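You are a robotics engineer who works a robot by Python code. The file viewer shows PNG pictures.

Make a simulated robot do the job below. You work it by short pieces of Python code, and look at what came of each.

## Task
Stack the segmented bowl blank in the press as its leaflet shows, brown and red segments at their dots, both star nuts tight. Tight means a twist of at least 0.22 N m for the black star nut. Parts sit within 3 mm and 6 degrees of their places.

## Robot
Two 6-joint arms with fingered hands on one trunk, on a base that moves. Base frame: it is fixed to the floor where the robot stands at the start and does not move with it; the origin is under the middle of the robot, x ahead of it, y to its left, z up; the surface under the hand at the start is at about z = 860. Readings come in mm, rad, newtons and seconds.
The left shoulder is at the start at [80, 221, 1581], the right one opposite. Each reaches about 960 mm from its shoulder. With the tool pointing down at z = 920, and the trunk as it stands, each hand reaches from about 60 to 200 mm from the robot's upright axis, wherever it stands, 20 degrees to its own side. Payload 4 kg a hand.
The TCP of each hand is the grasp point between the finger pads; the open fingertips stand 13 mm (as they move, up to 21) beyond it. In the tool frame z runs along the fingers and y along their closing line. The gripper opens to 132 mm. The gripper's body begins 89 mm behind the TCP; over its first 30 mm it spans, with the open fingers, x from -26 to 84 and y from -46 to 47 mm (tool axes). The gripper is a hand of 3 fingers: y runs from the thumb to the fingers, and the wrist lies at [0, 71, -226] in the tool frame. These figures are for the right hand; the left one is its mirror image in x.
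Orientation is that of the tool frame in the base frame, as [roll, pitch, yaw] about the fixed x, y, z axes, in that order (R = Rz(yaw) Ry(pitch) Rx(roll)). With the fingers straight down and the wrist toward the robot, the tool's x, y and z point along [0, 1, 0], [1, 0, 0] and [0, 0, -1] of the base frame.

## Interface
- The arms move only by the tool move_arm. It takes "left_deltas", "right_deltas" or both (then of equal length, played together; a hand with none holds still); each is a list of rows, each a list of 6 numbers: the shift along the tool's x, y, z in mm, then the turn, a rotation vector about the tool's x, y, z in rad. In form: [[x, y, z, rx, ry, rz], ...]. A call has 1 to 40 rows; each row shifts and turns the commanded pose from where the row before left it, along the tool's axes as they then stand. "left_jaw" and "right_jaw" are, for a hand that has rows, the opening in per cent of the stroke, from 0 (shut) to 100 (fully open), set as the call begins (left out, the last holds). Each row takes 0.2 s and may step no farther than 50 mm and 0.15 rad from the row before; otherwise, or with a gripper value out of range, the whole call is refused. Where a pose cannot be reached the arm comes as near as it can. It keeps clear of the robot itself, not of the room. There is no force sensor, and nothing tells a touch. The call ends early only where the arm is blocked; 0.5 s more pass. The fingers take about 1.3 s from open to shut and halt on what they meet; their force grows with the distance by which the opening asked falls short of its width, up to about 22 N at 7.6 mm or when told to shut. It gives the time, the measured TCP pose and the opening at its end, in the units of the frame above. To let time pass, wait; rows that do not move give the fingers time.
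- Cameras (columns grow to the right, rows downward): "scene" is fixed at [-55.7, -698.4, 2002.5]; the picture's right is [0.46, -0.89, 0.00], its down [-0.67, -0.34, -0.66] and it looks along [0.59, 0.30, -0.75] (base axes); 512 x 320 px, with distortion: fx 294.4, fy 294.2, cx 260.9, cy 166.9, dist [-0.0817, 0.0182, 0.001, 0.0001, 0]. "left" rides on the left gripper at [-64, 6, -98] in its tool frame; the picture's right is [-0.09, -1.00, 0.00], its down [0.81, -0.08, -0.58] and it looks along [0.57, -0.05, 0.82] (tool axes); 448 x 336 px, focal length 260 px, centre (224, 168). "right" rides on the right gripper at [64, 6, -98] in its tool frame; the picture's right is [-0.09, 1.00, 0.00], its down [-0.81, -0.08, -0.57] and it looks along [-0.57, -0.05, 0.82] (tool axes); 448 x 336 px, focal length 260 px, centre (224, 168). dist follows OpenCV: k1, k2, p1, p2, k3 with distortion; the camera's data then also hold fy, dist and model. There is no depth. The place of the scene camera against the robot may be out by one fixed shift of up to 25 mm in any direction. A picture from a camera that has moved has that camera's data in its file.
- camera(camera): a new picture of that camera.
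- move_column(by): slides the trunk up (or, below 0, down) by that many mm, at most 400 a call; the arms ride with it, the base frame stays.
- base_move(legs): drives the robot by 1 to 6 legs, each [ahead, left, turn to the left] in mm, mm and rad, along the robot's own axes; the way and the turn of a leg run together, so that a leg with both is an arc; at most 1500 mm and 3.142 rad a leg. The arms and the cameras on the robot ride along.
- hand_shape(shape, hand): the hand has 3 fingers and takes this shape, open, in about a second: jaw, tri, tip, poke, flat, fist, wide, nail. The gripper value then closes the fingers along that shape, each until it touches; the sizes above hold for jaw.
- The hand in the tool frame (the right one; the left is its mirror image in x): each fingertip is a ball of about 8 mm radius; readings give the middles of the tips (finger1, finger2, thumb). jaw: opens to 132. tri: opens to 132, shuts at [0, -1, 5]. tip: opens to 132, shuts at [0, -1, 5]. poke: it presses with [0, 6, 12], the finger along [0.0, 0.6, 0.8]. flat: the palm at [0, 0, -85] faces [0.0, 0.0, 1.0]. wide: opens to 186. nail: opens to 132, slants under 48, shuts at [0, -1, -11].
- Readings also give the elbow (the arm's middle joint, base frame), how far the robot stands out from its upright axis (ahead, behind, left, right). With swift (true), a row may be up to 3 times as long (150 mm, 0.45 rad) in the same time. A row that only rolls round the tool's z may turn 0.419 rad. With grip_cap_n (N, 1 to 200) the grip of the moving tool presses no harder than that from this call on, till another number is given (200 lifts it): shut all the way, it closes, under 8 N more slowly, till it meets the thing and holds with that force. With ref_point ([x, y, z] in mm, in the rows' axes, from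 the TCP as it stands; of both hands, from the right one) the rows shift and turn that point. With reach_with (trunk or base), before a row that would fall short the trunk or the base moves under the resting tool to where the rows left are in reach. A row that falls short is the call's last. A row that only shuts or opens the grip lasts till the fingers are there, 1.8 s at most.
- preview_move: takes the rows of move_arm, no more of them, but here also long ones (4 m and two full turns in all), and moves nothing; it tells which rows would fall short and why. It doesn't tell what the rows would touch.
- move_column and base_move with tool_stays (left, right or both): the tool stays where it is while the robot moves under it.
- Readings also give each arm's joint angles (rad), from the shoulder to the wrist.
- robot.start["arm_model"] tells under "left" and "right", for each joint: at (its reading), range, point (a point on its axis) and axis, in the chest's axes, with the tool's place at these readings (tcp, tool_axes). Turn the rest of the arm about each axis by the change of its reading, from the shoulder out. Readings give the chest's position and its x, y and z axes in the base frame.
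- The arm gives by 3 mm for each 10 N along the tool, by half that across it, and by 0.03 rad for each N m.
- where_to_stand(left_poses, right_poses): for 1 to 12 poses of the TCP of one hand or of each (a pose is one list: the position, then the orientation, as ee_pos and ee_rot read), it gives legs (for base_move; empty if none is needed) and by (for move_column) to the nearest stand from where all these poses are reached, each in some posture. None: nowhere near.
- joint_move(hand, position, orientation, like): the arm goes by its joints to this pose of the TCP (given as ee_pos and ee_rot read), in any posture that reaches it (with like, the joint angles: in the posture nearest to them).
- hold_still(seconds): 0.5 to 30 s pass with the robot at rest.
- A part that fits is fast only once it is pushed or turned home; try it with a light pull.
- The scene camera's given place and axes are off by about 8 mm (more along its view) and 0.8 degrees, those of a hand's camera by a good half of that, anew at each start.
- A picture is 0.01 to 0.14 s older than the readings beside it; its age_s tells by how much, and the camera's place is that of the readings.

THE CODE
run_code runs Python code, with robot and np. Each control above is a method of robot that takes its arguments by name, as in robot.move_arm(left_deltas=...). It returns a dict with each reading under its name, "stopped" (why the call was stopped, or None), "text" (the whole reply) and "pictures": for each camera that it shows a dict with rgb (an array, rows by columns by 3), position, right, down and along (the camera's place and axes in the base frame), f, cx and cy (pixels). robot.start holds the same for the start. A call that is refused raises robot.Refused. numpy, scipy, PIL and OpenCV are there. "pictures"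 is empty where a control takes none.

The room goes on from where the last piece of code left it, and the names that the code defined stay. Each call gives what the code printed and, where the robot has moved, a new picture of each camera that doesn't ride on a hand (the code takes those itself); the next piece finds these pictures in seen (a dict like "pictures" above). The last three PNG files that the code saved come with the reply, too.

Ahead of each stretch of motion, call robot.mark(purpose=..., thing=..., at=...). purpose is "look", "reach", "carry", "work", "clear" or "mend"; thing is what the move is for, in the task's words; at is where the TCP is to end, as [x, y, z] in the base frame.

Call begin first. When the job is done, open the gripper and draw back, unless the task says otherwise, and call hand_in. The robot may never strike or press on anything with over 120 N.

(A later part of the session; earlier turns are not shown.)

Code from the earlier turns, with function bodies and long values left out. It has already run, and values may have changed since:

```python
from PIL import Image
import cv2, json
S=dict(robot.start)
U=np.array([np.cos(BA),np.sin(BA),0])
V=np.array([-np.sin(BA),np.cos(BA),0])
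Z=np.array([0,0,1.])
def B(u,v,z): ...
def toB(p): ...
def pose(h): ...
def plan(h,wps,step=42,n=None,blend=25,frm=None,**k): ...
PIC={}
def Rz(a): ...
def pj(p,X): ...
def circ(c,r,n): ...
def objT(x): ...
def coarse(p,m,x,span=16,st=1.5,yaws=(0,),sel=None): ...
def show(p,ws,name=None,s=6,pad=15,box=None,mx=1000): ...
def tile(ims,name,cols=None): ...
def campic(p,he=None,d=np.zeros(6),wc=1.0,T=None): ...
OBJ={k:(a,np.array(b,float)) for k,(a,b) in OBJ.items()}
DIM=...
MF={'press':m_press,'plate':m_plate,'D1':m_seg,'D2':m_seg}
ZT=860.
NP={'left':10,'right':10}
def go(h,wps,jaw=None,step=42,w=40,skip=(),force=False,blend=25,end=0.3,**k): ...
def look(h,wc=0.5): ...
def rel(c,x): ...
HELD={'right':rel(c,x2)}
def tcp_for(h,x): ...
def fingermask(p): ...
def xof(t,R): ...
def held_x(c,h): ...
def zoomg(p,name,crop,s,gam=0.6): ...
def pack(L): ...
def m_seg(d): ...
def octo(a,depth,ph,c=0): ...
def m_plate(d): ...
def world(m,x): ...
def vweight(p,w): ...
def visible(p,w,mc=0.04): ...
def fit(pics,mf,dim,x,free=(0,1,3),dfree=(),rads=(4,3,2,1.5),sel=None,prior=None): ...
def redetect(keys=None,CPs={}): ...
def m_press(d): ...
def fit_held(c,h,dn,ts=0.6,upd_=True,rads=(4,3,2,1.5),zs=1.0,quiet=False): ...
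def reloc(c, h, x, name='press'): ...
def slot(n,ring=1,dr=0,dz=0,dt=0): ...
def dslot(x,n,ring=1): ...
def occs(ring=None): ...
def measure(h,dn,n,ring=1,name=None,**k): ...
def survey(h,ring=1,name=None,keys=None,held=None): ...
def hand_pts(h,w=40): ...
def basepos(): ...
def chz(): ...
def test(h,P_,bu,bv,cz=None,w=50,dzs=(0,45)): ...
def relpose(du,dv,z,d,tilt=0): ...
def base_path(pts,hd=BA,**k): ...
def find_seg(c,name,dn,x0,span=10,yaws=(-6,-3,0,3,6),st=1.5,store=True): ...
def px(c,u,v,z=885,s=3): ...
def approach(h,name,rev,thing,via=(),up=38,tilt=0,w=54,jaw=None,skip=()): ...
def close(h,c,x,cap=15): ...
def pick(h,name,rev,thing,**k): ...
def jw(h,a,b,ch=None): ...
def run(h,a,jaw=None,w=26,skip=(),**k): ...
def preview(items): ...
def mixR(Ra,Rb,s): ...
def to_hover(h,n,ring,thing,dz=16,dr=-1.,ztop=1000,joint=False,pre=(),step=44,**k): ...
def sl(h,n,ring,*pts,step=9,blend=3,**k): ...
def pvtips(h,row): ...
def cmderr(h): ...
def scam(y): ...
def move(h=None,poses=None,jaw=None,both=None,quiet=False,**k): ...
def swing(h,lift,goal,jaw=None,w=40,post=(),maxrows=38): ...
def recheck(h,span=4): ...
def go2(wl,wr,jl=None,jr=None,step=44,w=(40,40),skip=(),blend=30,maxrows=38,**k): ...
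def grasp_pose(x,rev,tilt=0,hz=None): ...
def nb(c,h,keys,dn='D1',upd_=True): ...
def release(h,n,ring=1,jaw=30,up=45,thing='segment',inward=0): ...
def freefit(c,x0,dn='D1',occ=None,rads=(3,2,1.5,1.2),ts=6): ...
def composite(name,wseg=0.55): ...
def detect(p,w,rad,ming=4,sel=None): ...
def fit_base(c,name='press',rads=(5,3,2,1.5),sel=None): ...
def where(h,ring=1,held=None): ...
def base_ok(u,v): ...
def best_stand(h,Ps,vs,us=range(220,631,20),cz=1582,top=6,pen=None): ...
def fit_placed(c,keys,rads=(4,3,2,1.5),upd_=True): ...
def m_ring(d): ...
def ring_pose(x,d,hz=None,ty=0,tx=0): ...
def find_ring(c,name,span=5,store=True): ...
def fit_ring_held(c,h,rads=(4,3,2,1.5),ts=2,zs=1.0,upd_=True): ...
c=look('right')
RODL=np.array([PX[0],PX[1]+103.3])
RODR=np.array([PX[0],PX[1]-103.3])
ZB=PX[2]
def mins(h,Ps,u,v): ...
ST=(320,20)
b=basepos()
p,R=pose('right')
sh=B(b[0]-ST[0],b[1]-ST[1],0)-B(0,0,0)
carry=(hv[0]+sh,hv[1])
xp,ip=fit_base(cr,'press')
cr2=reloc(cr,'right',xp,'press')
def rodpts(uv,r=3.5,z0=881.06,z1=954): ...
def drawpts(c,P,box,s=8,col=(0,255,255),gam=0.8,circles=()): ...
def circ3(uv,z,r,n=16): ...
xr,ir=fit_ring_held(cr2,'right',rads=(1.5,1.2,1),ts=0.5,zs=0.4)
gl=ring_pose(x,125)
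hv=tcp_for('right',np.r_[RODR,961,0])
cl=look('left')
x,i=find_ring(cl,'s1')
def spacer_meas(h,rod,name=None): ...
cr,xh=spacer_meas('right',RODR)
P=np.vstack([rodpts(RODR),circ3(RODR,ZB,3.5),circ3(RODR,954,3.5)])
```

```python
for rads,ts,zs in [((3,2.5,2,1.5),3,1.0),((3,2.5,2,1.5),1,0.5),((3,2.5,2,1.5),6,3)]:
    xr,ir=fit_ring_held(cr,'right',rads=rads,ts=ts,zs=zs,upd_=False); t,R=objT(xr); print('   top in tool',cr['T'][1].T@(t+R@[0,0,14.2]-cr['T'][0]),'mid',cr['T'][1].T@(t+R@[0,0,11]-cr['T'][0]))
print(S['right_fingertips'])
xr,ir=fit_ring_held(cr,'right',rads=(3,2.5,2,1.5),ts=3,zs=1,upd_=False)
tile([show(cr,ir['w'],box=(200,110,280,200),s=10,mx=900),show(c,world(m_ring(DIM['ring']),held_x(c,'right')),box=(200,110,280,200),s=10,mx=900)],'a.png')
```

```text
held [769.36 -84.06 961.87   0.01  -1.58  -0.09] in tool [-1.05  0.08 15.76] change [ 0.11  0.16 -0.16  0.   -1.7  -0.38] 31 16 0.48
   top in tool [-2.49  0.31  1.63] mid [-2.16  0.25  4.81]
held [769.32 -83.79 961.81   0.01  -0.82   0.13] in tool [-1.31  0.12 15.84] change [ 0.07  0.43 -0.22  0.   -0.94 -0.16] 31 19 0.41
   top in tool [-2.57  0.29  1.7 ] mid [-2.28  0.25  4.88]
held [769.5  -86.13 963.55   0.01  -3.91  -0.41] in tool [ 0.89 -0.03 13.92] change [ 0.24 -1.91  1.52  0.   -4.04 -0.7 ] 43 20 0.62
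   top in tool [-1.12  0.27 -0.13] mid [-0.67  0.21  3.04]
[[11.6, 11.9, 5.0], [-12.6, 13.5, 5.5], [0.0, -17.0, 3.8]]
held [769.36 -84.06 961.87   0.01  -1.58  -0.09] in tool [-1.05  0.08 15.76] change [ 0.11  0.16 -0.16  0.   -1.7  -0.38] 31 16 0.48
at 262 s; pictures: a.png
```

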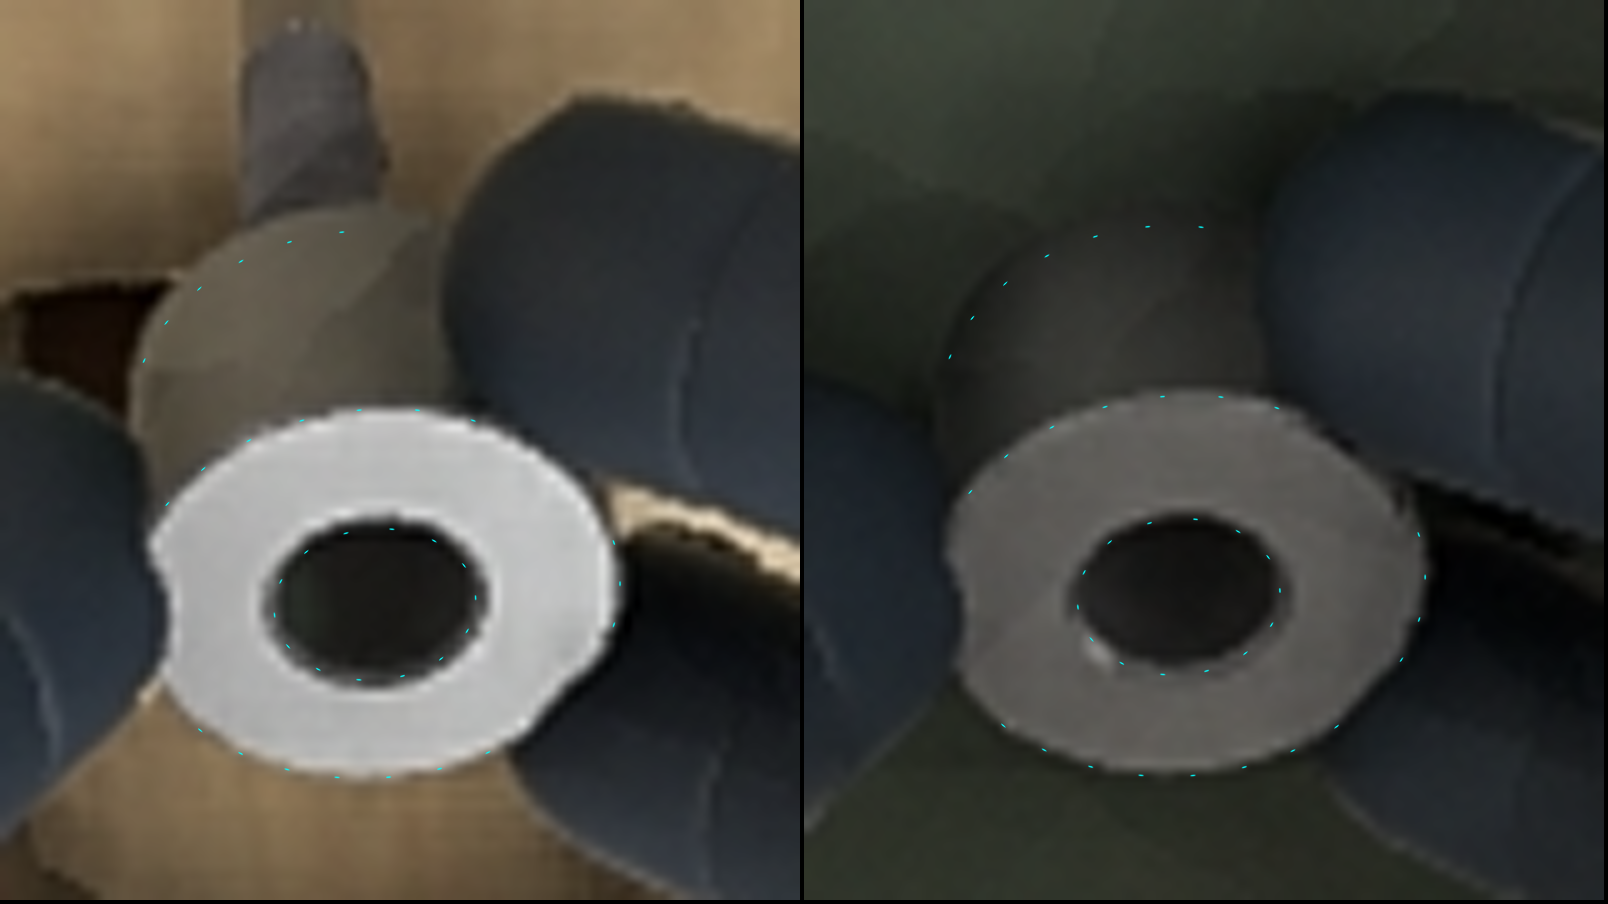

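```python
print([k for k in PIC][-14:], NP)
def m_ring2(d):
    R,r,H,Rt=d; X,T=circ([0,0,0.4],R,36); n=X.copy(); n[:,2]=0; n/=R
    Xt,Tt=circ([0,0,H],Rt,36); Xi,Ti=circ([0,0,H],r,18)
    return pack([((X,T),n,n),((Xt,Tt),Z,Z),((Xi,Ti),Z,Z)])
names=[k for k in PIC][-10:]
for n in names: print(n,toB(campic(PIC[n])['T'][0]))
```

```text
['r52', 'r53', 'r54', 'r55', 'r56', 'r57', 'r58', 'r59', 'r60', 'r61', 'l41', 'r62', 'l42', 'r63'] {'left': 42, 'right': 63}
r56 [802.84  50.78 903.71]
r57 [806.62  53.1  895.49]
r58 [802.88  53.8  949.13]
r59 [1117.26 1176.12 1022.06]
r60 [1153.61 1167.21  876.86]
r61 [1153.75 1167.15  876.98]
l41 [ 725.31  384.22 1018.14]
r62 [ 774.39 -104.11 1008.21]
l42 [710.4  355.47 875.16]
r63 [769.13 -85.62 977.9 ]
at 262 s; pictures: none, as the robot has not moved
```

```python
CP={n:look_ for n,look_ in [(n,campic(PIC[n],wc=0.5)) for n in ['r59','r60','r61','r62','r63','l41','l42']]}
ims=[]
for n,x0 in [('r59',[1156.1,1168.6]),('r60',[1155.7,1168.6]),('l41',[710.5,353.1]),('l42',[711,352.3])]:
    cc=CP[n]
    for H0 in (14.2,16.5):
        xx,dd,ii=fit([cc],m_ring2,[11,4.9,H0,10.9],np.r_[x0,ZT,0],(0,1),(0,1,2,3),rads=(3,2,1.5))
        print(n,H0,xx,dd,ii['n'],ii['inl'],ii['med'],ii['sd'])
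    im=show(dict(cc,rgb=(255*(cc['rgb']/255.)**0.6).astype(np.uint8)),ii['w'],s=14,pad=10,mx=600); ims.append(im)
tile(ims,'a.png',2)
```

```text
r59 14.2 [1158.16 1171.69  859.65    0.  ] [11.28  4.75  1.5  11.46] 68 68 0.06 [0.42 0.63 0.59 0.15 2.59 0.15]
r59 16.5 [1158.15 1171.68  859.65    0.  ] [11.27  4.75  1.52 11.46] 68 68 0.06 [0.42 0.63 0.59 0.15 2.59 0.15]
r60 14.2 [1155.73 1167.97  859.65    0.  ] [11.    4.39 15.48 10.94] 62 60 0.13 [0.09 1.54 1.12 0.12 1.91 0.24]
r60 16.5 [1155.73 1167.97  859.65    0.  ] [11.    4.39 15.48 10.94] 62 60 0.13 [0.09 1.54 1.12 0.12 1.9  0.24]
l41 14.2 [711.39 354.11 859.65   0.  ] [10.4   4.43 17.58 10.7 ] 66 66 0.08 [0.79 0.83 0.96 0.15 3.09 0.17]
l41 16.5 [711.39 354.11 859.65   0.  ] [10.4   4.43 17.58 10.7 ] 66 66 0.08 [0.79 0.83 0.96 0.15 3.09 0.17]
l42 14.2 [711.56 352.88 859.65   0.  ] [10.96  4.94 16.06 10.65] 65 56 0.13 [0.61 0.69 0.69 0.11 1.51 0.17]
l42 16.5 [711.56 352.88 859.65   0.  ] [10.96  4.94 16.05 10.65] 65 56 0.13 [0.61 0.69 0.69 0.11 1.51 0.17]
at 262 s; pictures: a.png
```

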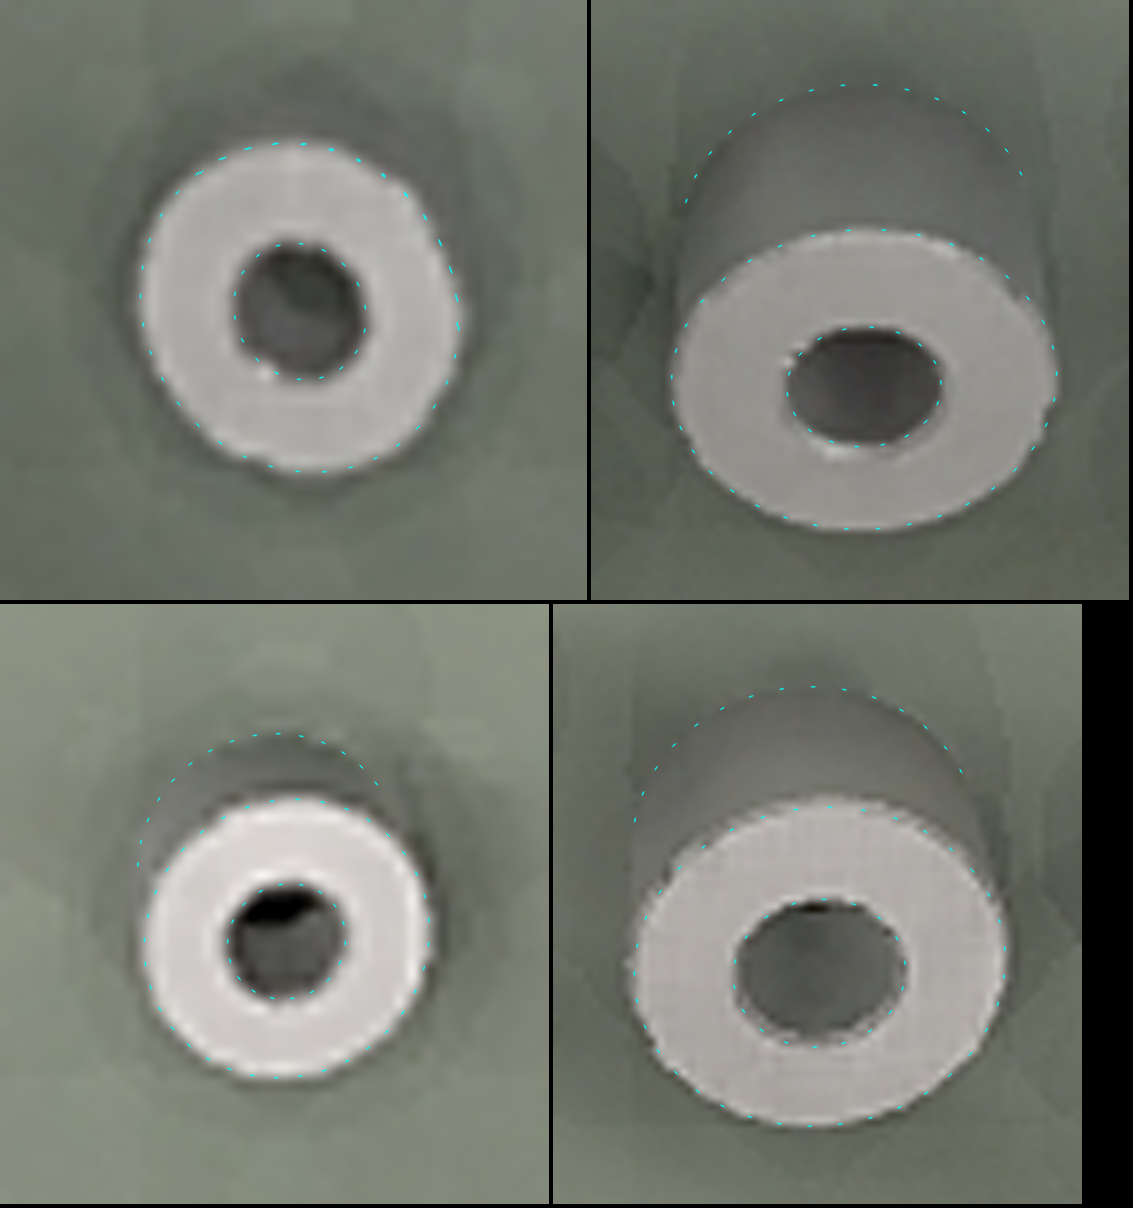

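```python
m_ring=m_ring2; MF['ring']=m_ring2; DIM['ring']=np.array([11,4.95,16.1,10.75]); HS=16.1
for rads,ts,zs in [((4,3,2,1.5),6,3),((4,3,2,1.5),2,1)]:
    xr,ir=fit_ring_held(cr,'right',rads=rads,ts=ts,zs=zs,upd_=False); t,R=objT(xr); print('   top in tool',cr['T'][1].T@(t+R@[0,0,HS]-cr['T'][0]),'mid',cr['T'][1].T@(t+R@[0,0,11]-cr['T'][0]),ir['sd'])
xx,dd,ii=fit([cr],m_ring2,DIM['ring'],xr,(0,1,4,5),(1,2,3),rads=(3,2,1.5),prior=lambda x:x[4:6]/1.); print(xx,dd,ii['n'],ii['inl'],ii['med'],ii['sd'])
tile([show(cr,ir['w'],box=(200,110,280,200),s=10,mx=900),show(cr,ii['w'],box=(200,110,280,200),s=10,mx=900)],'a.png')
```

```text
held [769.19 -84.74 960.58   0.01  -1.36   0.3 ] in tool [-0.27  0.23 17.  ] change [-0.06 -0.52 -1.45  0.   -1.48  0.01] 52 51 0.14
   top in tool [-1.84  0.38  0.97] mid [-1.34  0.34  6.05] [0.24 0.45 0.48 0.57 0.9 ]
held [769.2  -84.91 960.81   0.01  -1.34   0.29] in tool [-0.11  0.23 16.75] change [-0.05 -0.69 -1.22  0.   -1.46 -0.  ] 53 49 0.17
   top in tool [-1.68  0.38  0.73] mid [-1.19  0.33  5.81] [0.21 0.4  0.43 0.55 0.8 ]
[769.27 -84.72 960.81   0.01  -0.12   0.04] [11.    4.78 16.23 10.57] 56 53 0.14 [0.18 0.19 0.77 0.65 0.09 0.26 0.12]
at 262 s; pictures: a.png
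```

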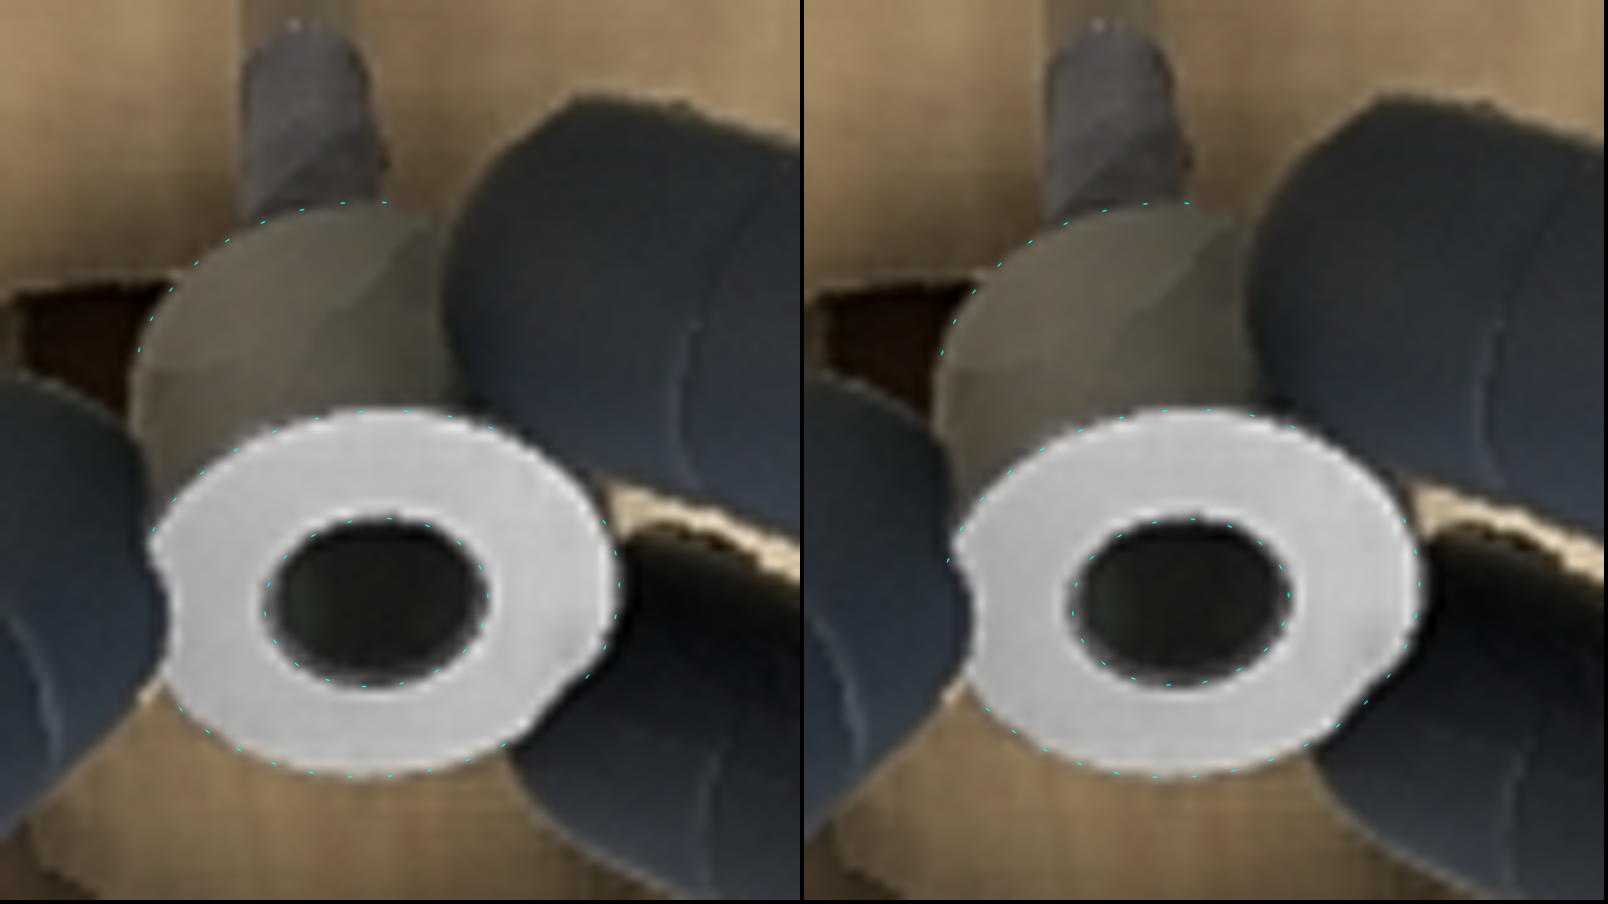

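```python
HELD['right']=rel(cr,np.array([769.22,-84.85,960.8,0.01,-0.7,0.15]))
x,i=find_ring(cl,'s1'); HELD['left']=rel(cl,x)
def spacer_meas(h,rod,ts=1.0,zs=0.4,rads=(2.5,2,1.5)):
    c=look(h); xr,ir=fit_ring_held(c,h,rads=rads,ts=ts,zs=zs); c['occ']=occs(); xp,ip=fit_base(c,'press'); c=reloc(c,h,xp,'press')
    xh=held_x(c,h); t,R=objT(xh); top=toB(t+R@[0,0,HS]); print('>> bottom off',xh[:2]-rod,'top off',top[:2]-rod,'z %.1f above board %.1f'%(xh[2],xh[2]-ZB),'tilt',xh[4:]); return c,xh
robot.mark(purpose='carry',thing='spacer',at=tcp_for('right',np.r_[RODR,ZB,0])[0].tolist())
t=tcp_for('right',np.r_[RODR+[0.3,0.2],956.5,0]); a=plan('right',[t],n=4)
move(both={'right':(a,None),'left':([pose('left')]*len(a),0)},grip_cap_n=8)
cr,xh=spacer_meas('right',RODR)
cl=look('left'); xl,il=fit_ring_held(cl,'left',rads=(6,4,3,2,1.5),ts=2,zs=0.7); print(S['left_fingertips'])
tile([show(cl,il['w'],box=(180,100,300,200),s=7,mx=900),show(cr,world(m_ring(DIM['ring']),xh),box=(180,100,300,200),s=7,mx=900)],'a.png')
```

```text
s1 [711.38 352.67 859.11   0.  ] 65 58 0.19 in tool [ 0.43 -2.29 15.71]
right t 264.1 atB [772.36 -84.33 973.7 ] err [1.03 0.68 0.52] 0.007 w 14.3
left t 264.1 atB [710.31 354.03 874.5 ] err [-0.14 -0.74 -0.33] 0.000 w 12.6
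held [772.36 -82.6  956.05   0.13   0.44  -0.36] in tool [-0.38  0.27 17.01] change [-0.06  0.22 -0.22  0.    0.79 -0.24] 53 47 0.15
press off [-0.33  0.41  0.38  0.04  0.01  0.  ] 264 211 0.2 own 124 sd [0.09 0.11 0.15]
>> bottom off [1.98 0.6 ] top off [1.88 0.48] z 955.7 above board 74.6 tilt [ 0.43 -0.36]
held [711.33 351.43 859.19   0.    -0.45   0.61] in tool [ 0.98 -3.32 15.62] change [ 0.13 -1.16  0.09  0.   -0.46  0.61] 20 8 0.68
[[-12.4, 16.7, 4.7], [11.5, 14.5, 5.7], [-0.3, -14.4, 4.4]]
at 264 s; pictures: scene, a.png
```

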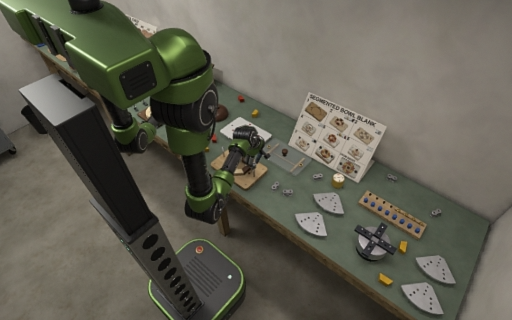

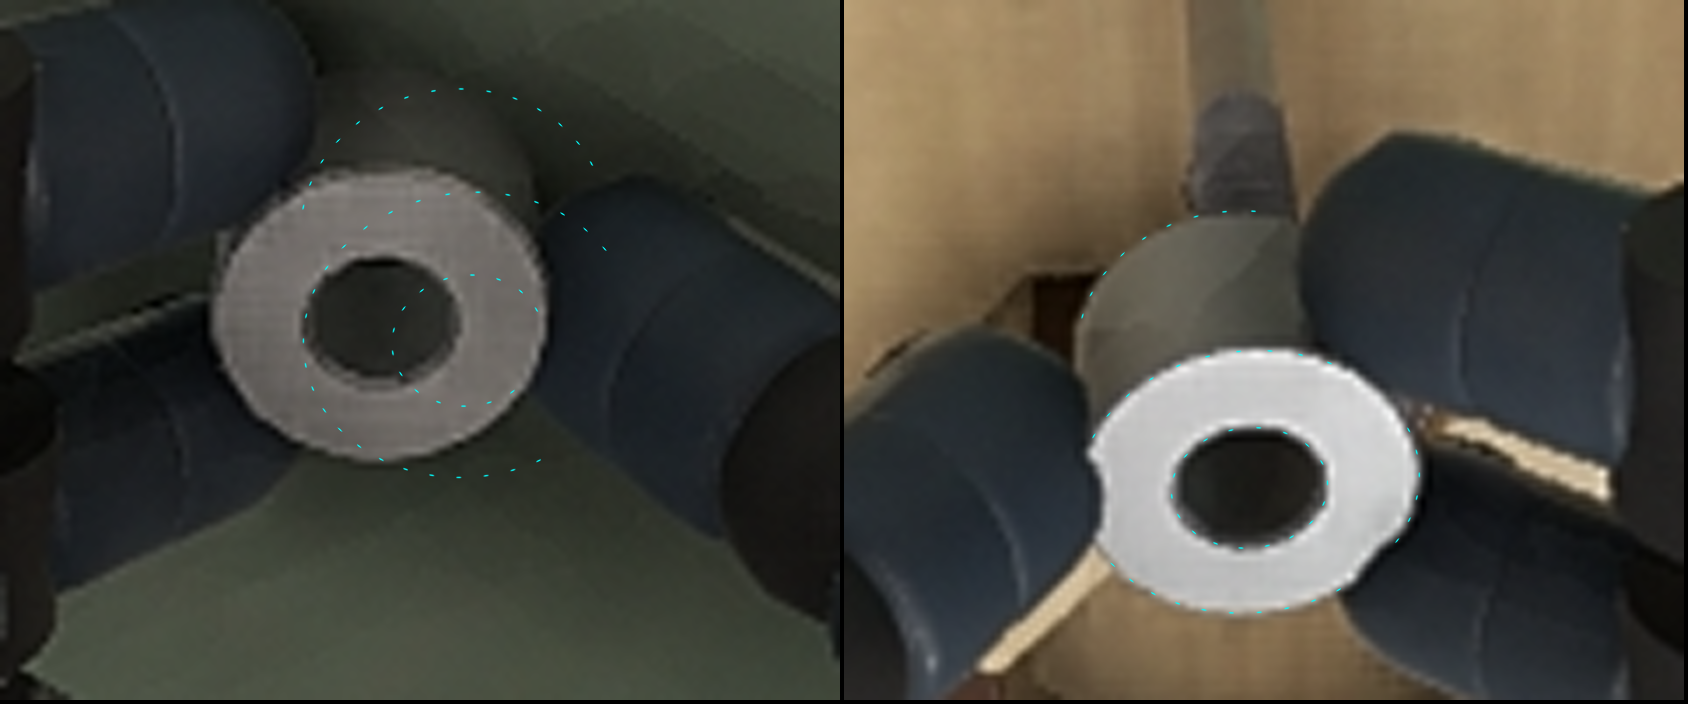

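```python
x0=held_x(cl,'left'); x0[4:]=0; xx=coarse(cl,m_ring(DIM['ring']),np.r_[x0[:2],ZT+0.0,0],8,0.7); HELD['left']=rel(cl,xx); xl,il=fit_ring_held(cl,'left',rads=(3,2,1.5),ts=2,zs=0.7)
def nudge(h,d,n=2,rz=0,jaw=None,**k):
    p,R=pose(h); D=d[0]*U+d[1]*V+(d[2] if len(d)>2 else 0)*Z
    return move(h,[(p+D*(j+1)/n,Rz(np.radians(rz)*(j+1)/n)@R) for j in range(n)],jaw,**k)
nudge('right',[-1.9,-0.55,0])
cr,xh=spacer_meas('right',RODR)
tile([show(cl,il['w'],box=(180,100,300,200),s=7,mx=900),show(cr,world(m_ring(DIM['ring']),xh),box=(180,100,300,200),s=7,mx=900)],'a.png')
```

```text
held [709.05 356.96 859.56   0.     0.11  -0.26] in tool [-0.31  2.52 15.27] change [ 0.12  0.23 -0.09  0.    0.11 -0.26] 55 46 0.15
right t 264.9 atB [770.46 -83.62 971.1 ] err [-0.68  1.66 -1.5 ] 0.003 w 14.3
held [770.16 -82.06 954.59   0.09   0.68  -0.71] in tool [-0.58  0.21 17.18] change [ 0.06  0.21 -0.15  0.    0.34 -0.25] 51 50 0.12
press off [-0.17  0.02 -0.38  0.05 -0.02 -0.01] 256 192 0.22 own 124 sd [0.1  0.11 0.15]
>> bottom off [-0.37  1.49] top off [-0.57  1.29] z 954.9 above board 73.9 tilt [ 0.69 -0.7 ]
at 265 s; pictures: scene, a.png
```

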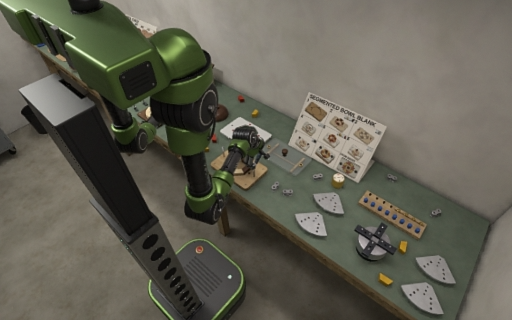

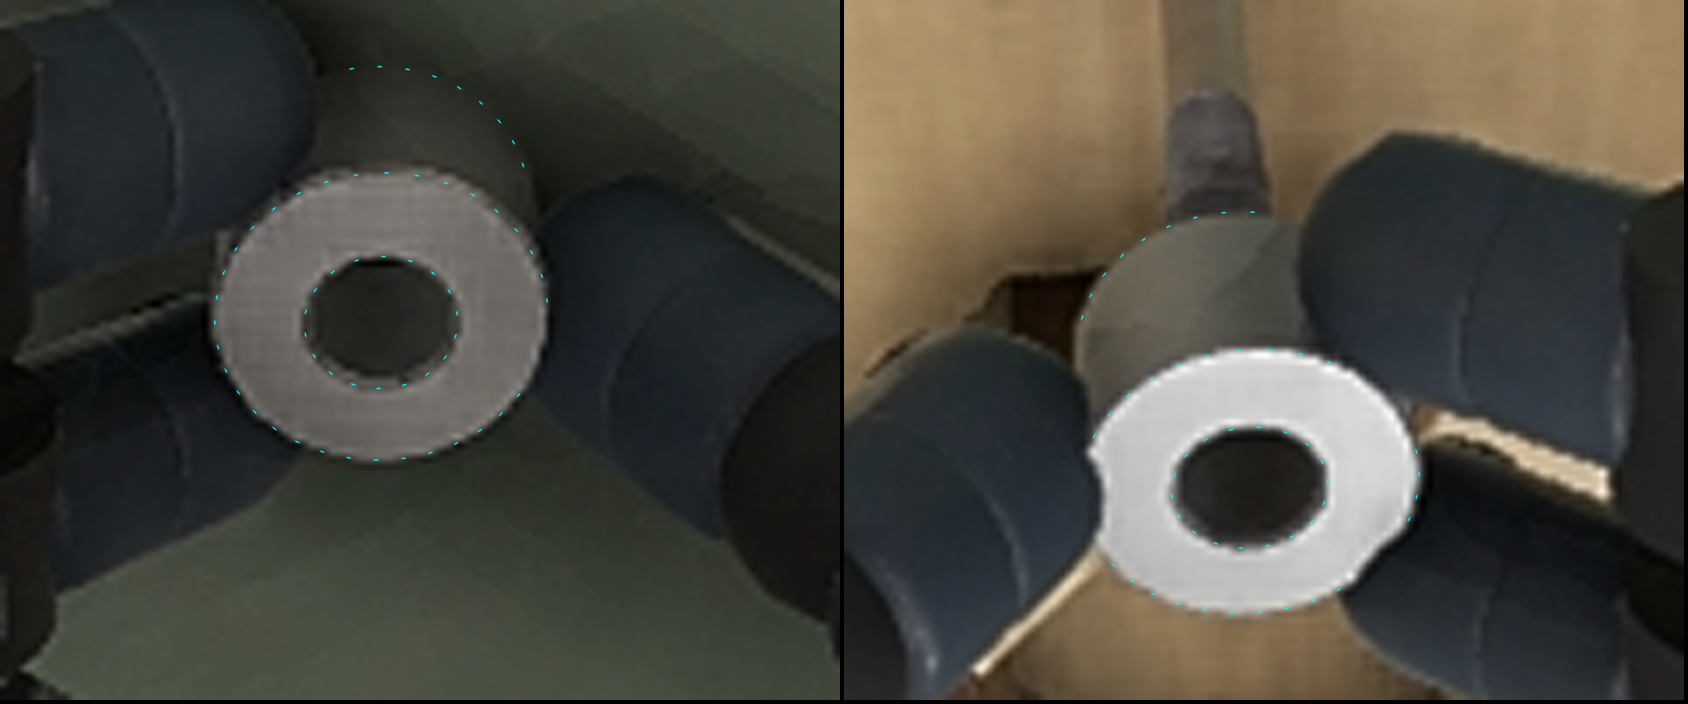

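```python
p,R=pose('right'); d=0.3*U-1.2*V
move('right',[(p+d,R),(p+d-1.5*Z,R),(p+d-3.5*Z,R),(p+d-5.5*Z,R)])
cr,xh=spacer_meas('right',RODR)
tile([show(cr,world(m_ring(DIM['ring']),xh),box=(180,80,300,200),s=7,mx=900)],'a.png')
```

```text
right t 266.1 atB [770.26 -84.08 967.8 ] err [-0.65  1.15  1.28] 0.003 w 14.3
held [769.86 -82.2  950.14   0.11   0.97  -0.82] in tool [-0.78  0.09 17.3 ] change [ 0.12  0.22 -0.1   0.    0.29 -0.2 ] 52 50 0.13
press off [-0.21  0.47  0.09  0.03 -0.02  0.  ] 265 210 0.2 own 123 sd [0.09 0.11 0.14]
>> bottom off [-0.62  0.9 ] top off [-0.85  0.62] z 950.0 above board 69.0 tilt [ 0.99 -0.82]
at 266 s; pictures: scene, a.png
```

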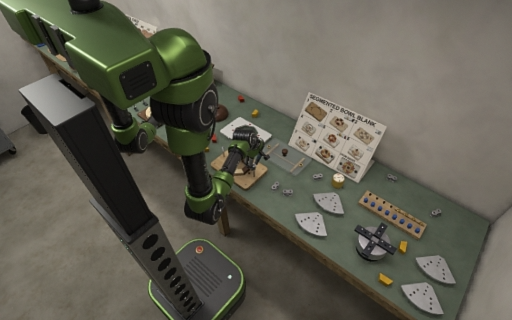

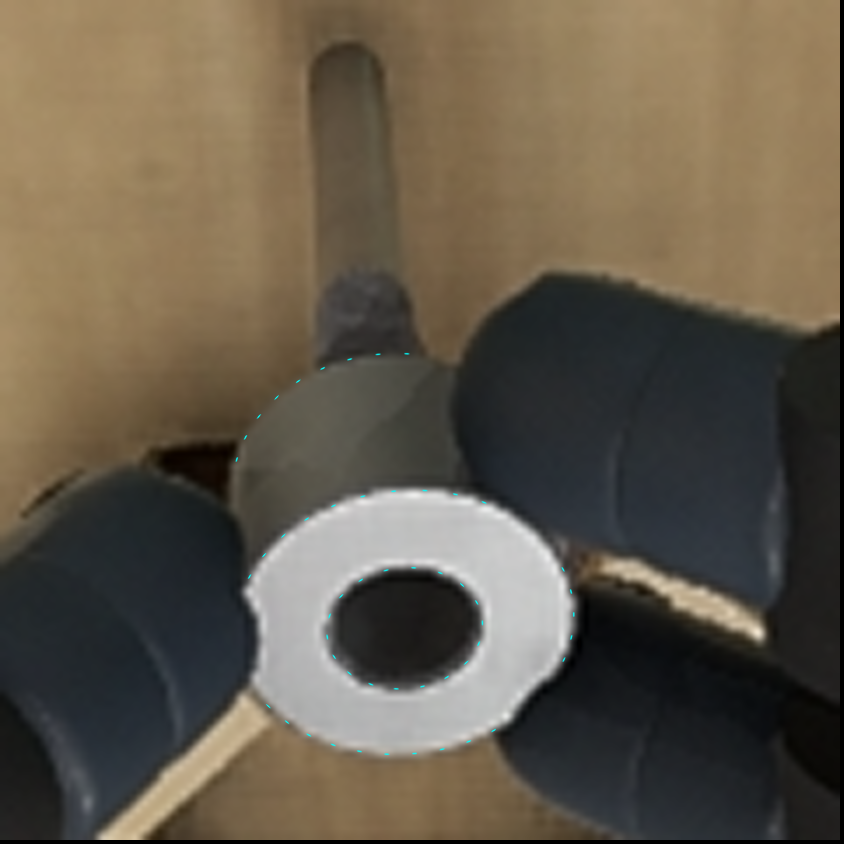

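```python
HELD['right']=(np.array([-0.4,0.2,17.05]),HELD['right'][1])
p,R=pose('right'); d=0.5*U-0.6*V; dz=xh[2]-ZB-2.0
pl,Rl=pose('left'); hv=tcp_for('left',np.r_[RODL,966,0]); hv=(hv[0],Rl)
tl=HELD['left'][0]; hv=(B(*RODL,966)-Rl@tl,Rl)
go2([(pl+60*Z,Rl),(pl+(hv[0]-pl)*np.array([.5,.5,0])+ (1000-pl[2])*Z,Rl),(hv[0]+22*Z,Rl),hv],[(p+d-12*Z,R),(p+d-dz*Z,R)],step=28,w=(20,20),skip=('table','rodR','rodL'),blend=30)
cr,xh=spacer_meas('right',RODR,ts=0.5,zs=0.2); cl,xl=spacer_meas('left',RODL,ts=0.5,zs=0.2)
P=np.vstack([rodpts(RODL),circ3(RODL,ZB,3.5),circ3(RODL,954,3.5)])
tile([show(cr,world(m_ring(DIM['ring']),xh),box=(160,80,320,260),s=5,mx=900),drawpts(cl,P,(150,40,310,220),5)],'a.png')
```

```text
left rows 15 dq 0.09 margin 0.47 clear 128 ('bowl', 34, 0) q [-0.14, -0.13, 1.81, 0.53, -1.22, 2.25]
right rows 15 dq 0.02 margin 0.31 clear 111 ('knob', 28, 12) q [-0.36, -0.14, 1.58, -0.24, -0.78, -2.64]
hands apart 125 step 28
left t 270.5 atB [770.93 121.23 981.  ] err [-0.94  0.52 -0.25] 0.007 w 13.3
right t 270.5 atB [773.09 -85.3  899.7 ] err [ 2.32  0.14 -0.54] 0.008 w 14.2
held [772.   -82.62 882.49  -0.05   1.34  -1.07] in tool [-0.96  0.5  17.12] change [-0.3   0.56 -0.02  0.   -0.05  0.  ] 34 29 0.19
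press off [ 0.79 -0.    0.35 -0.01  0.05  0.02] 323 242 0.28 own 130 sd [0.09 0.11 0.1 ]
>> bottom off [0.59 0.97] top off [0.28 0.61] z 882.2 above board 1.2 tilt [ 1.28 -1.09]
held [769.7  124.24 965.25   0.04  -0.13  -0.44] in tool [-0.48  2.33 15.28] change [ 0.25 -0.06 -0.02  0.   -0.01 -0.02] 57 50 0.17
press off [-0.12 -0.67 -0.67 -0.   -0.02  0.02] 312 265 0.15 own 165 sd [0.06 0.1  0.14]
>> bottom off [-0.85  1.86] top off [-0.98  1.89] z 966.0 above board 84.9 tilt [-0.11 -0.46]
at 271 s; pictures: scene, a.png
```

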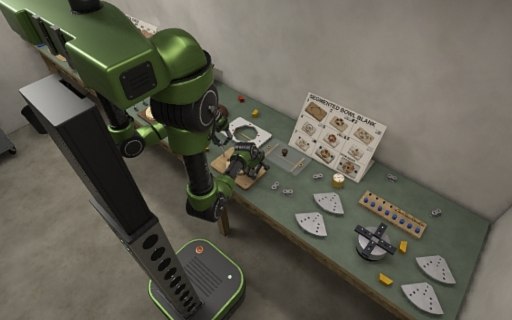

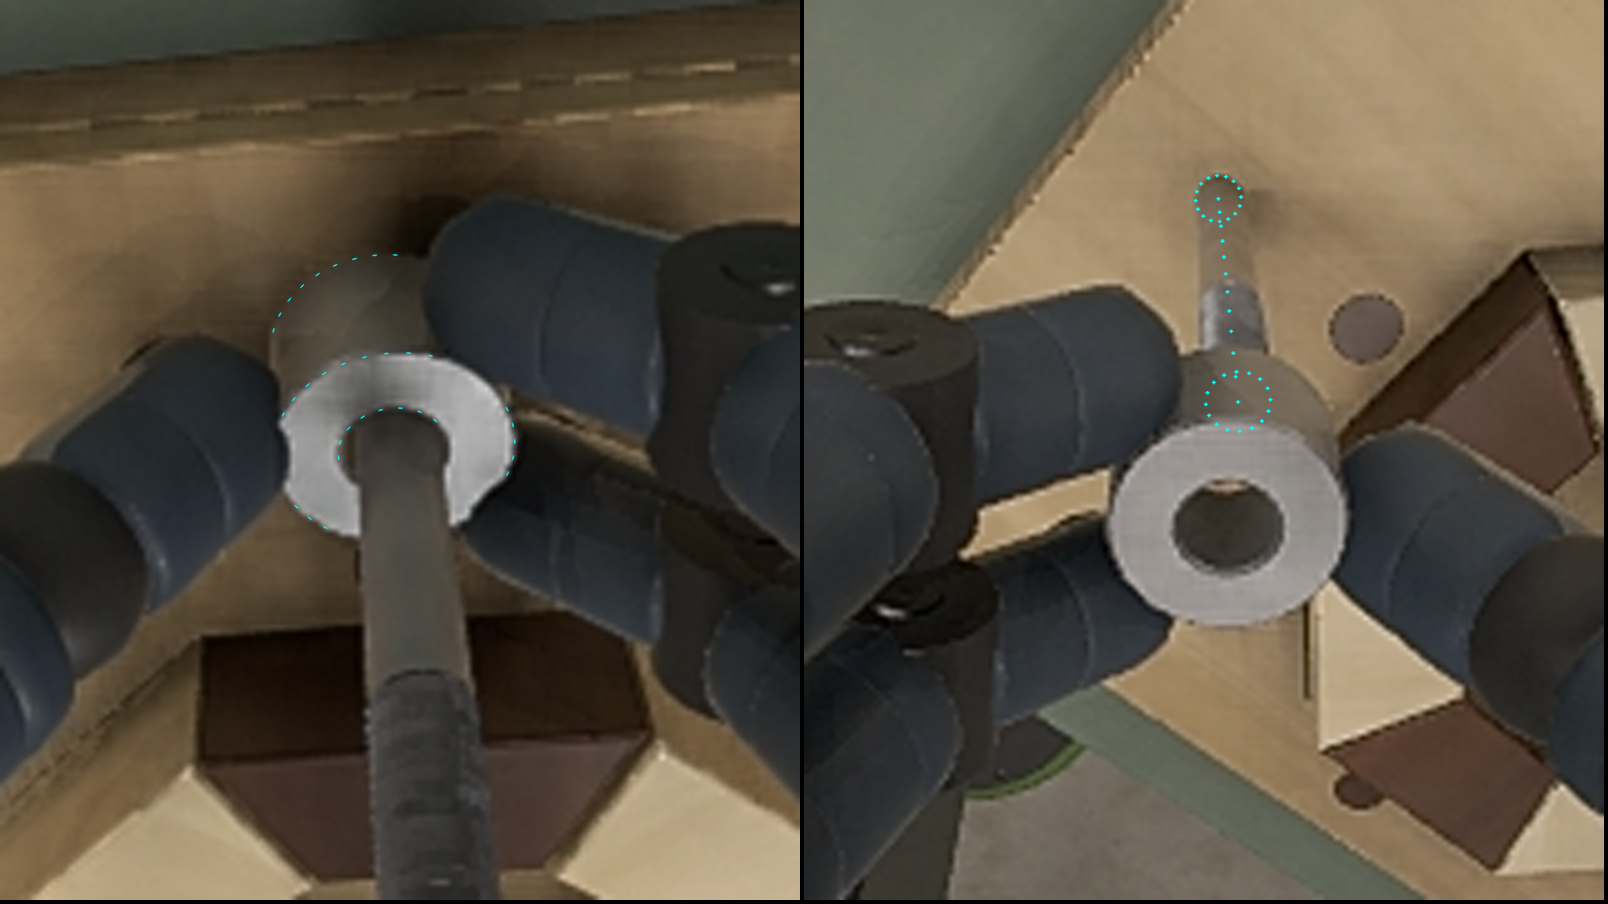

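```python
CR_ROD=cr
p,R=pose('right'); pl,Rl=pose('left'); d=0.8*U-1.7*V
move(both={'right':([(p-1.3*Z*min(1,(j+1)/2),R) for j in range(4)],None),'left':([(pl+d*min(1,(j+1)/2)-Z*9.0*s,Rl) for j,s in enumerate((.3,.6,.85,1))],None)})
cl,xl=spacer_meas('left',RODL,ts=0.5,zs=0.2); cr=look('right')
# rod diameter from the close picture
from scipy.ndimage import map_coordinates
def width_at(c,uv,z,span=9):
    X=B(uv[0],uv[1],z); vd=X-c['position']; e=np.cross(Z,vd); e/=np.linalg.norm(e); s=np.arange(-span,span,0.05)
    q=pj(c,X+s[:,None]*e); f=np.stack([map_coordinates(c['rgb'][...,k].astype(float),[q[:,1]-.5,q[:,0]-.5],order=3) for k in range(3)],1)
    g=np.linalg.norm(np.gradient(f,axis=0),axis=1); a=(s<-1.8)&(s>-6); b=(s>1.8)&(s<6)
    return s[a][g[a].argmax()],s[b][g[b].argmax()]
for z in range(906,956,4):
    a,b=width_at(CR_ROD,RODR,z); print(z,'%.2f %.2f  dia %.2f mid %.2f'%(a,b,b-a,(a+b)/2))
pic_=drawpts(CR_ROD,np.vstack([rodpts(RODR)]),(170,130,320,336),5); Image.fromarray(pic_).save('a.png')
```

```text
right t 272.0 atB [772.79 -85.36 900.1 ] err [ 0.99 -0.33  2.19] 0.001 w 14.0
left t 272.0 atB [771.78 122.04 973.4 ] err [0.27 1.02 1.16] 0.001 w 13.3
held [770.82 123.9  958.14   0.06  -0.19  -0.48] in tool [-0.47  2.33 15.3 ] change [-0.02 -0.   -0.02  0.   -0.02  0.03] 58 51 0.18
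press off [ 0.66 -0.26 -0.56 -0.01 -0.02  0.  ] 303 251 0.16 own 155 sd [0.06 0.1  0.13]
>> bottom off [-0.49  1.12] top off [-0.63  1.17] z 958.7 above board 77.7 tilt [-0.17 -0.48]
906 -3.55 3.95  dia 7.50 mid 0.20
910 -3.75 3.75  dia 7.50 mid 0.00
914 -3.75 5.95  dia 9.70 mid 1.10
918 -3.65 4.05  dia 7.70 mid 0.20
922 -3.75 4.05  dia 7.80 mid 0.15
926 -3.80 4.10  dia 7.90 mid 0.15
930 -3.90 4.05  dia 7.95 mid 0.08
934 -3.85 2.25  dia 6.10 mid -0.80
938 -3.70 2.80  dia 6.50 mid -0.45
942 -3.60 4.00  dia 7.60 mid 0.20
946 -2.80 4.05  dia 6.85 mid 0.63
950 -5.35 4.55  dia 9.90 mid -0.40
954 -3.00 4.55  dia 7.55 mid 0.78
at 272 s; pictures: scene, a.png
```

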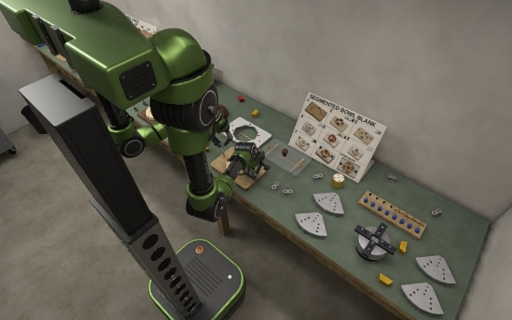

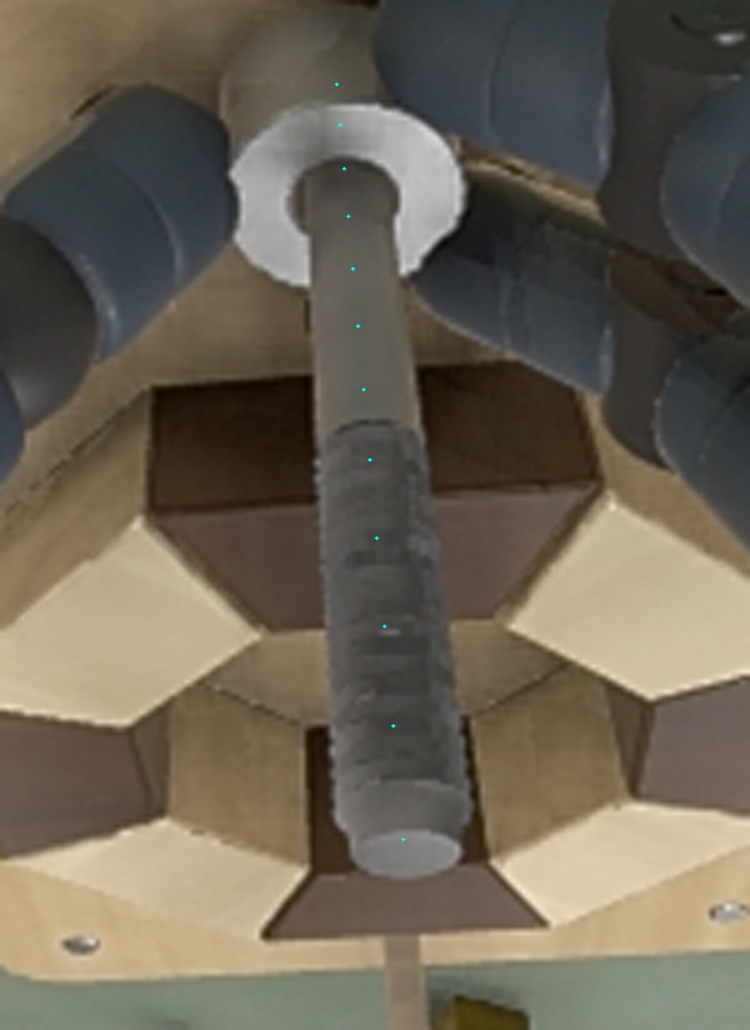

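```python
p,R=pose('right'); pl,Rl=pose('left'); d=0.5*U-1.3*V
robot.mark(purpose='clear',thing='spacer',at=(p+95*Z).tolist())
a=[(p,R)]*2+plan('right',[(p+95*Z,R)],step=26,start=0.35,end=0.5); n=len(a)
zs=np.interp(np.arange(1,n+1),[0,2,n],[0,2,9.5]); b=[(pl+d*min(1,(j+1)/2)-Z*zs[j],Rl) for j in range(n)]
move(both={'right':(a,30),'left':(b,None)})
robot.mark(purpose='carry',thing='spacer',at=tcp_for('left',np.r_[RODL,ZB,0])[0].tolist())
cl,xl=spacer_meas('left',RODL,ts=0.5,zs=0.4); cr=look('right')
tile([drawpts(cr,[],(0,0,448,336),2),show(cl,world(m_ring(DIM['ring']),xl),box=(170,60,310,200),s=5,mx=900)],'a.png')
```

```text
right t 274.2 atB [774.   -85.71 991.7 ] err [ 1.46 -0.05 -2.4 ] 0.002 w 38.3
left t 274.2 atB [772.52 119.64 963.9 ] err [ 0.95 -1.05 -0.65] 0.001 w 13.5
held [771.09 121.24 949.17   0.04   0.01  -0.67] in tool [-0.22  2.35 15.29] change [-0.21 -0.12  0.01  0.    0.16 -0.24] 59 56 0.15
press off [ 0.3  -0.59  0.11  0.01 -0.02 -0.01] 293 243 0.16 own 142 sd [0.06 0.1  0.13]
>> bottom off [ 0.18 -1.2 ] top off [-0.   -1.21] z 949.1 above board 68.0 tilt [ 0.02 -0.66]
at 274 s; pictures: scene, a.png
```

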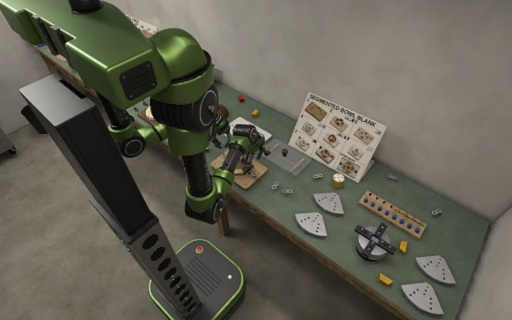

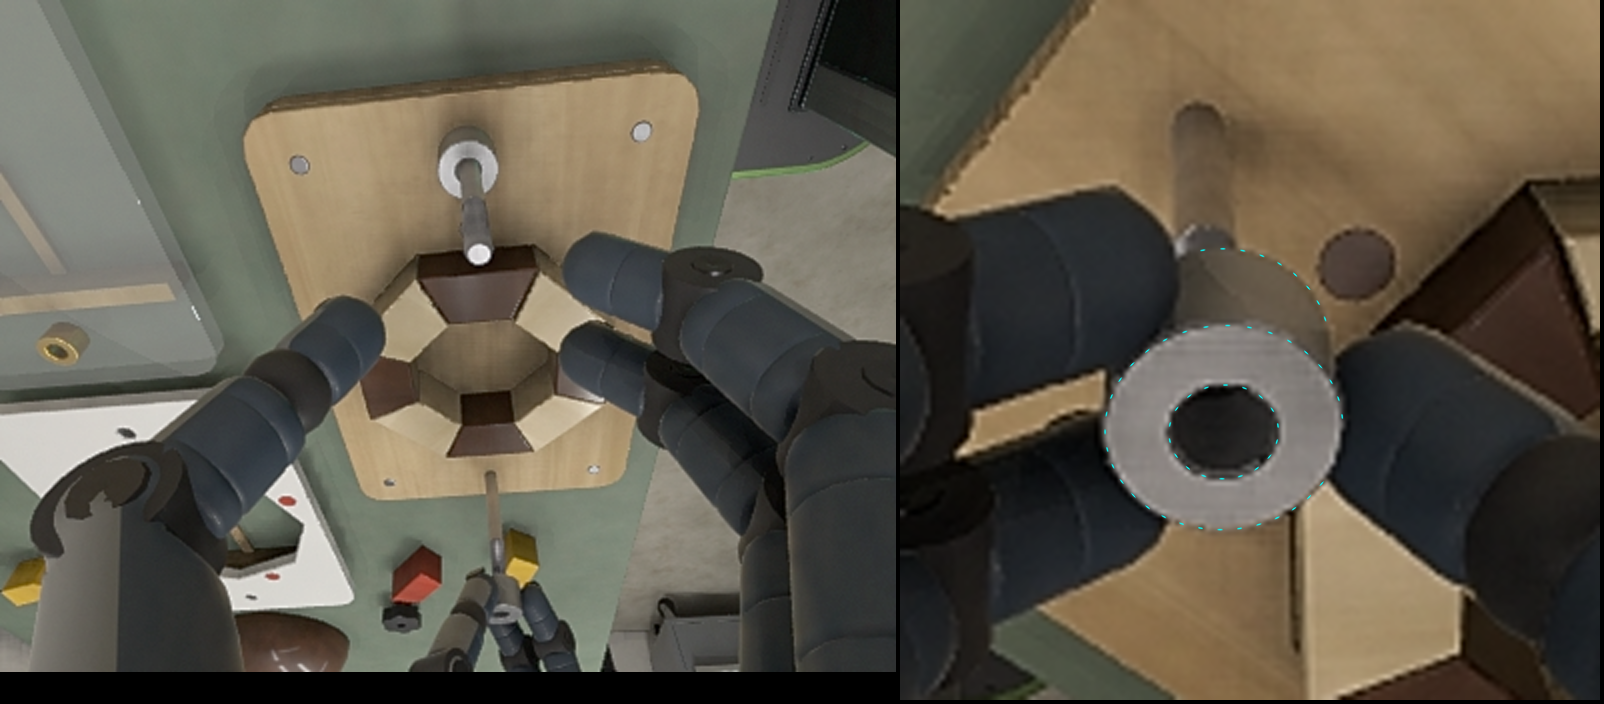

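```python
pl,Rl=pose('left'); d=-0.2*U+1.0*V; dz=xl[2]-ZB-0.3
go('left',[(pl+d-10*Z,Rl),(pl+d-dz*Z,Rl)],step=14,w=20,skip=('table','rodL'),blend=4)
cl,xl=spacer_meas('left',RODL,ts=0.5,zs=0.3)
tile([drawpts(cl,[],(0,0,448,336),2),show(cl,world(m_ring(DIM['ring']),xl),box=(170,60,310,200),s=5,mx=900)],'a.png')
```

```text
left rows 7 dq 0.04 margin 0.79 clear 150 ('rodR', 28, 4) q [-0.14, -0.11, 1.54, 0.6, -1.0, 2.1]
left t 276.0 atB [772.44 118.6  897.4 ] err [ 0.67 -2.18  0.75] 0.001 w 13.5
held [770.78 121.56 882.01   0.1    0.15  -0.96] in tool [-0.41  2.28 15.25] change [ 0.19  0.05  0.04  0.    0.15 -0.29] 41 33 0.25
press off [-0.08 -0.85 -0.17 -0.02  0.02  0.03] 182 128 0.24 own 73 sd [0.09 0.09 0.11]
>> bottom off [ 0.19 -0.6 ] top off [-0.09 -0.64] z 882.2 above board 1.1 tilt [ 0.14 -0.98]
at 276 s; pictures: scene, a.png
```

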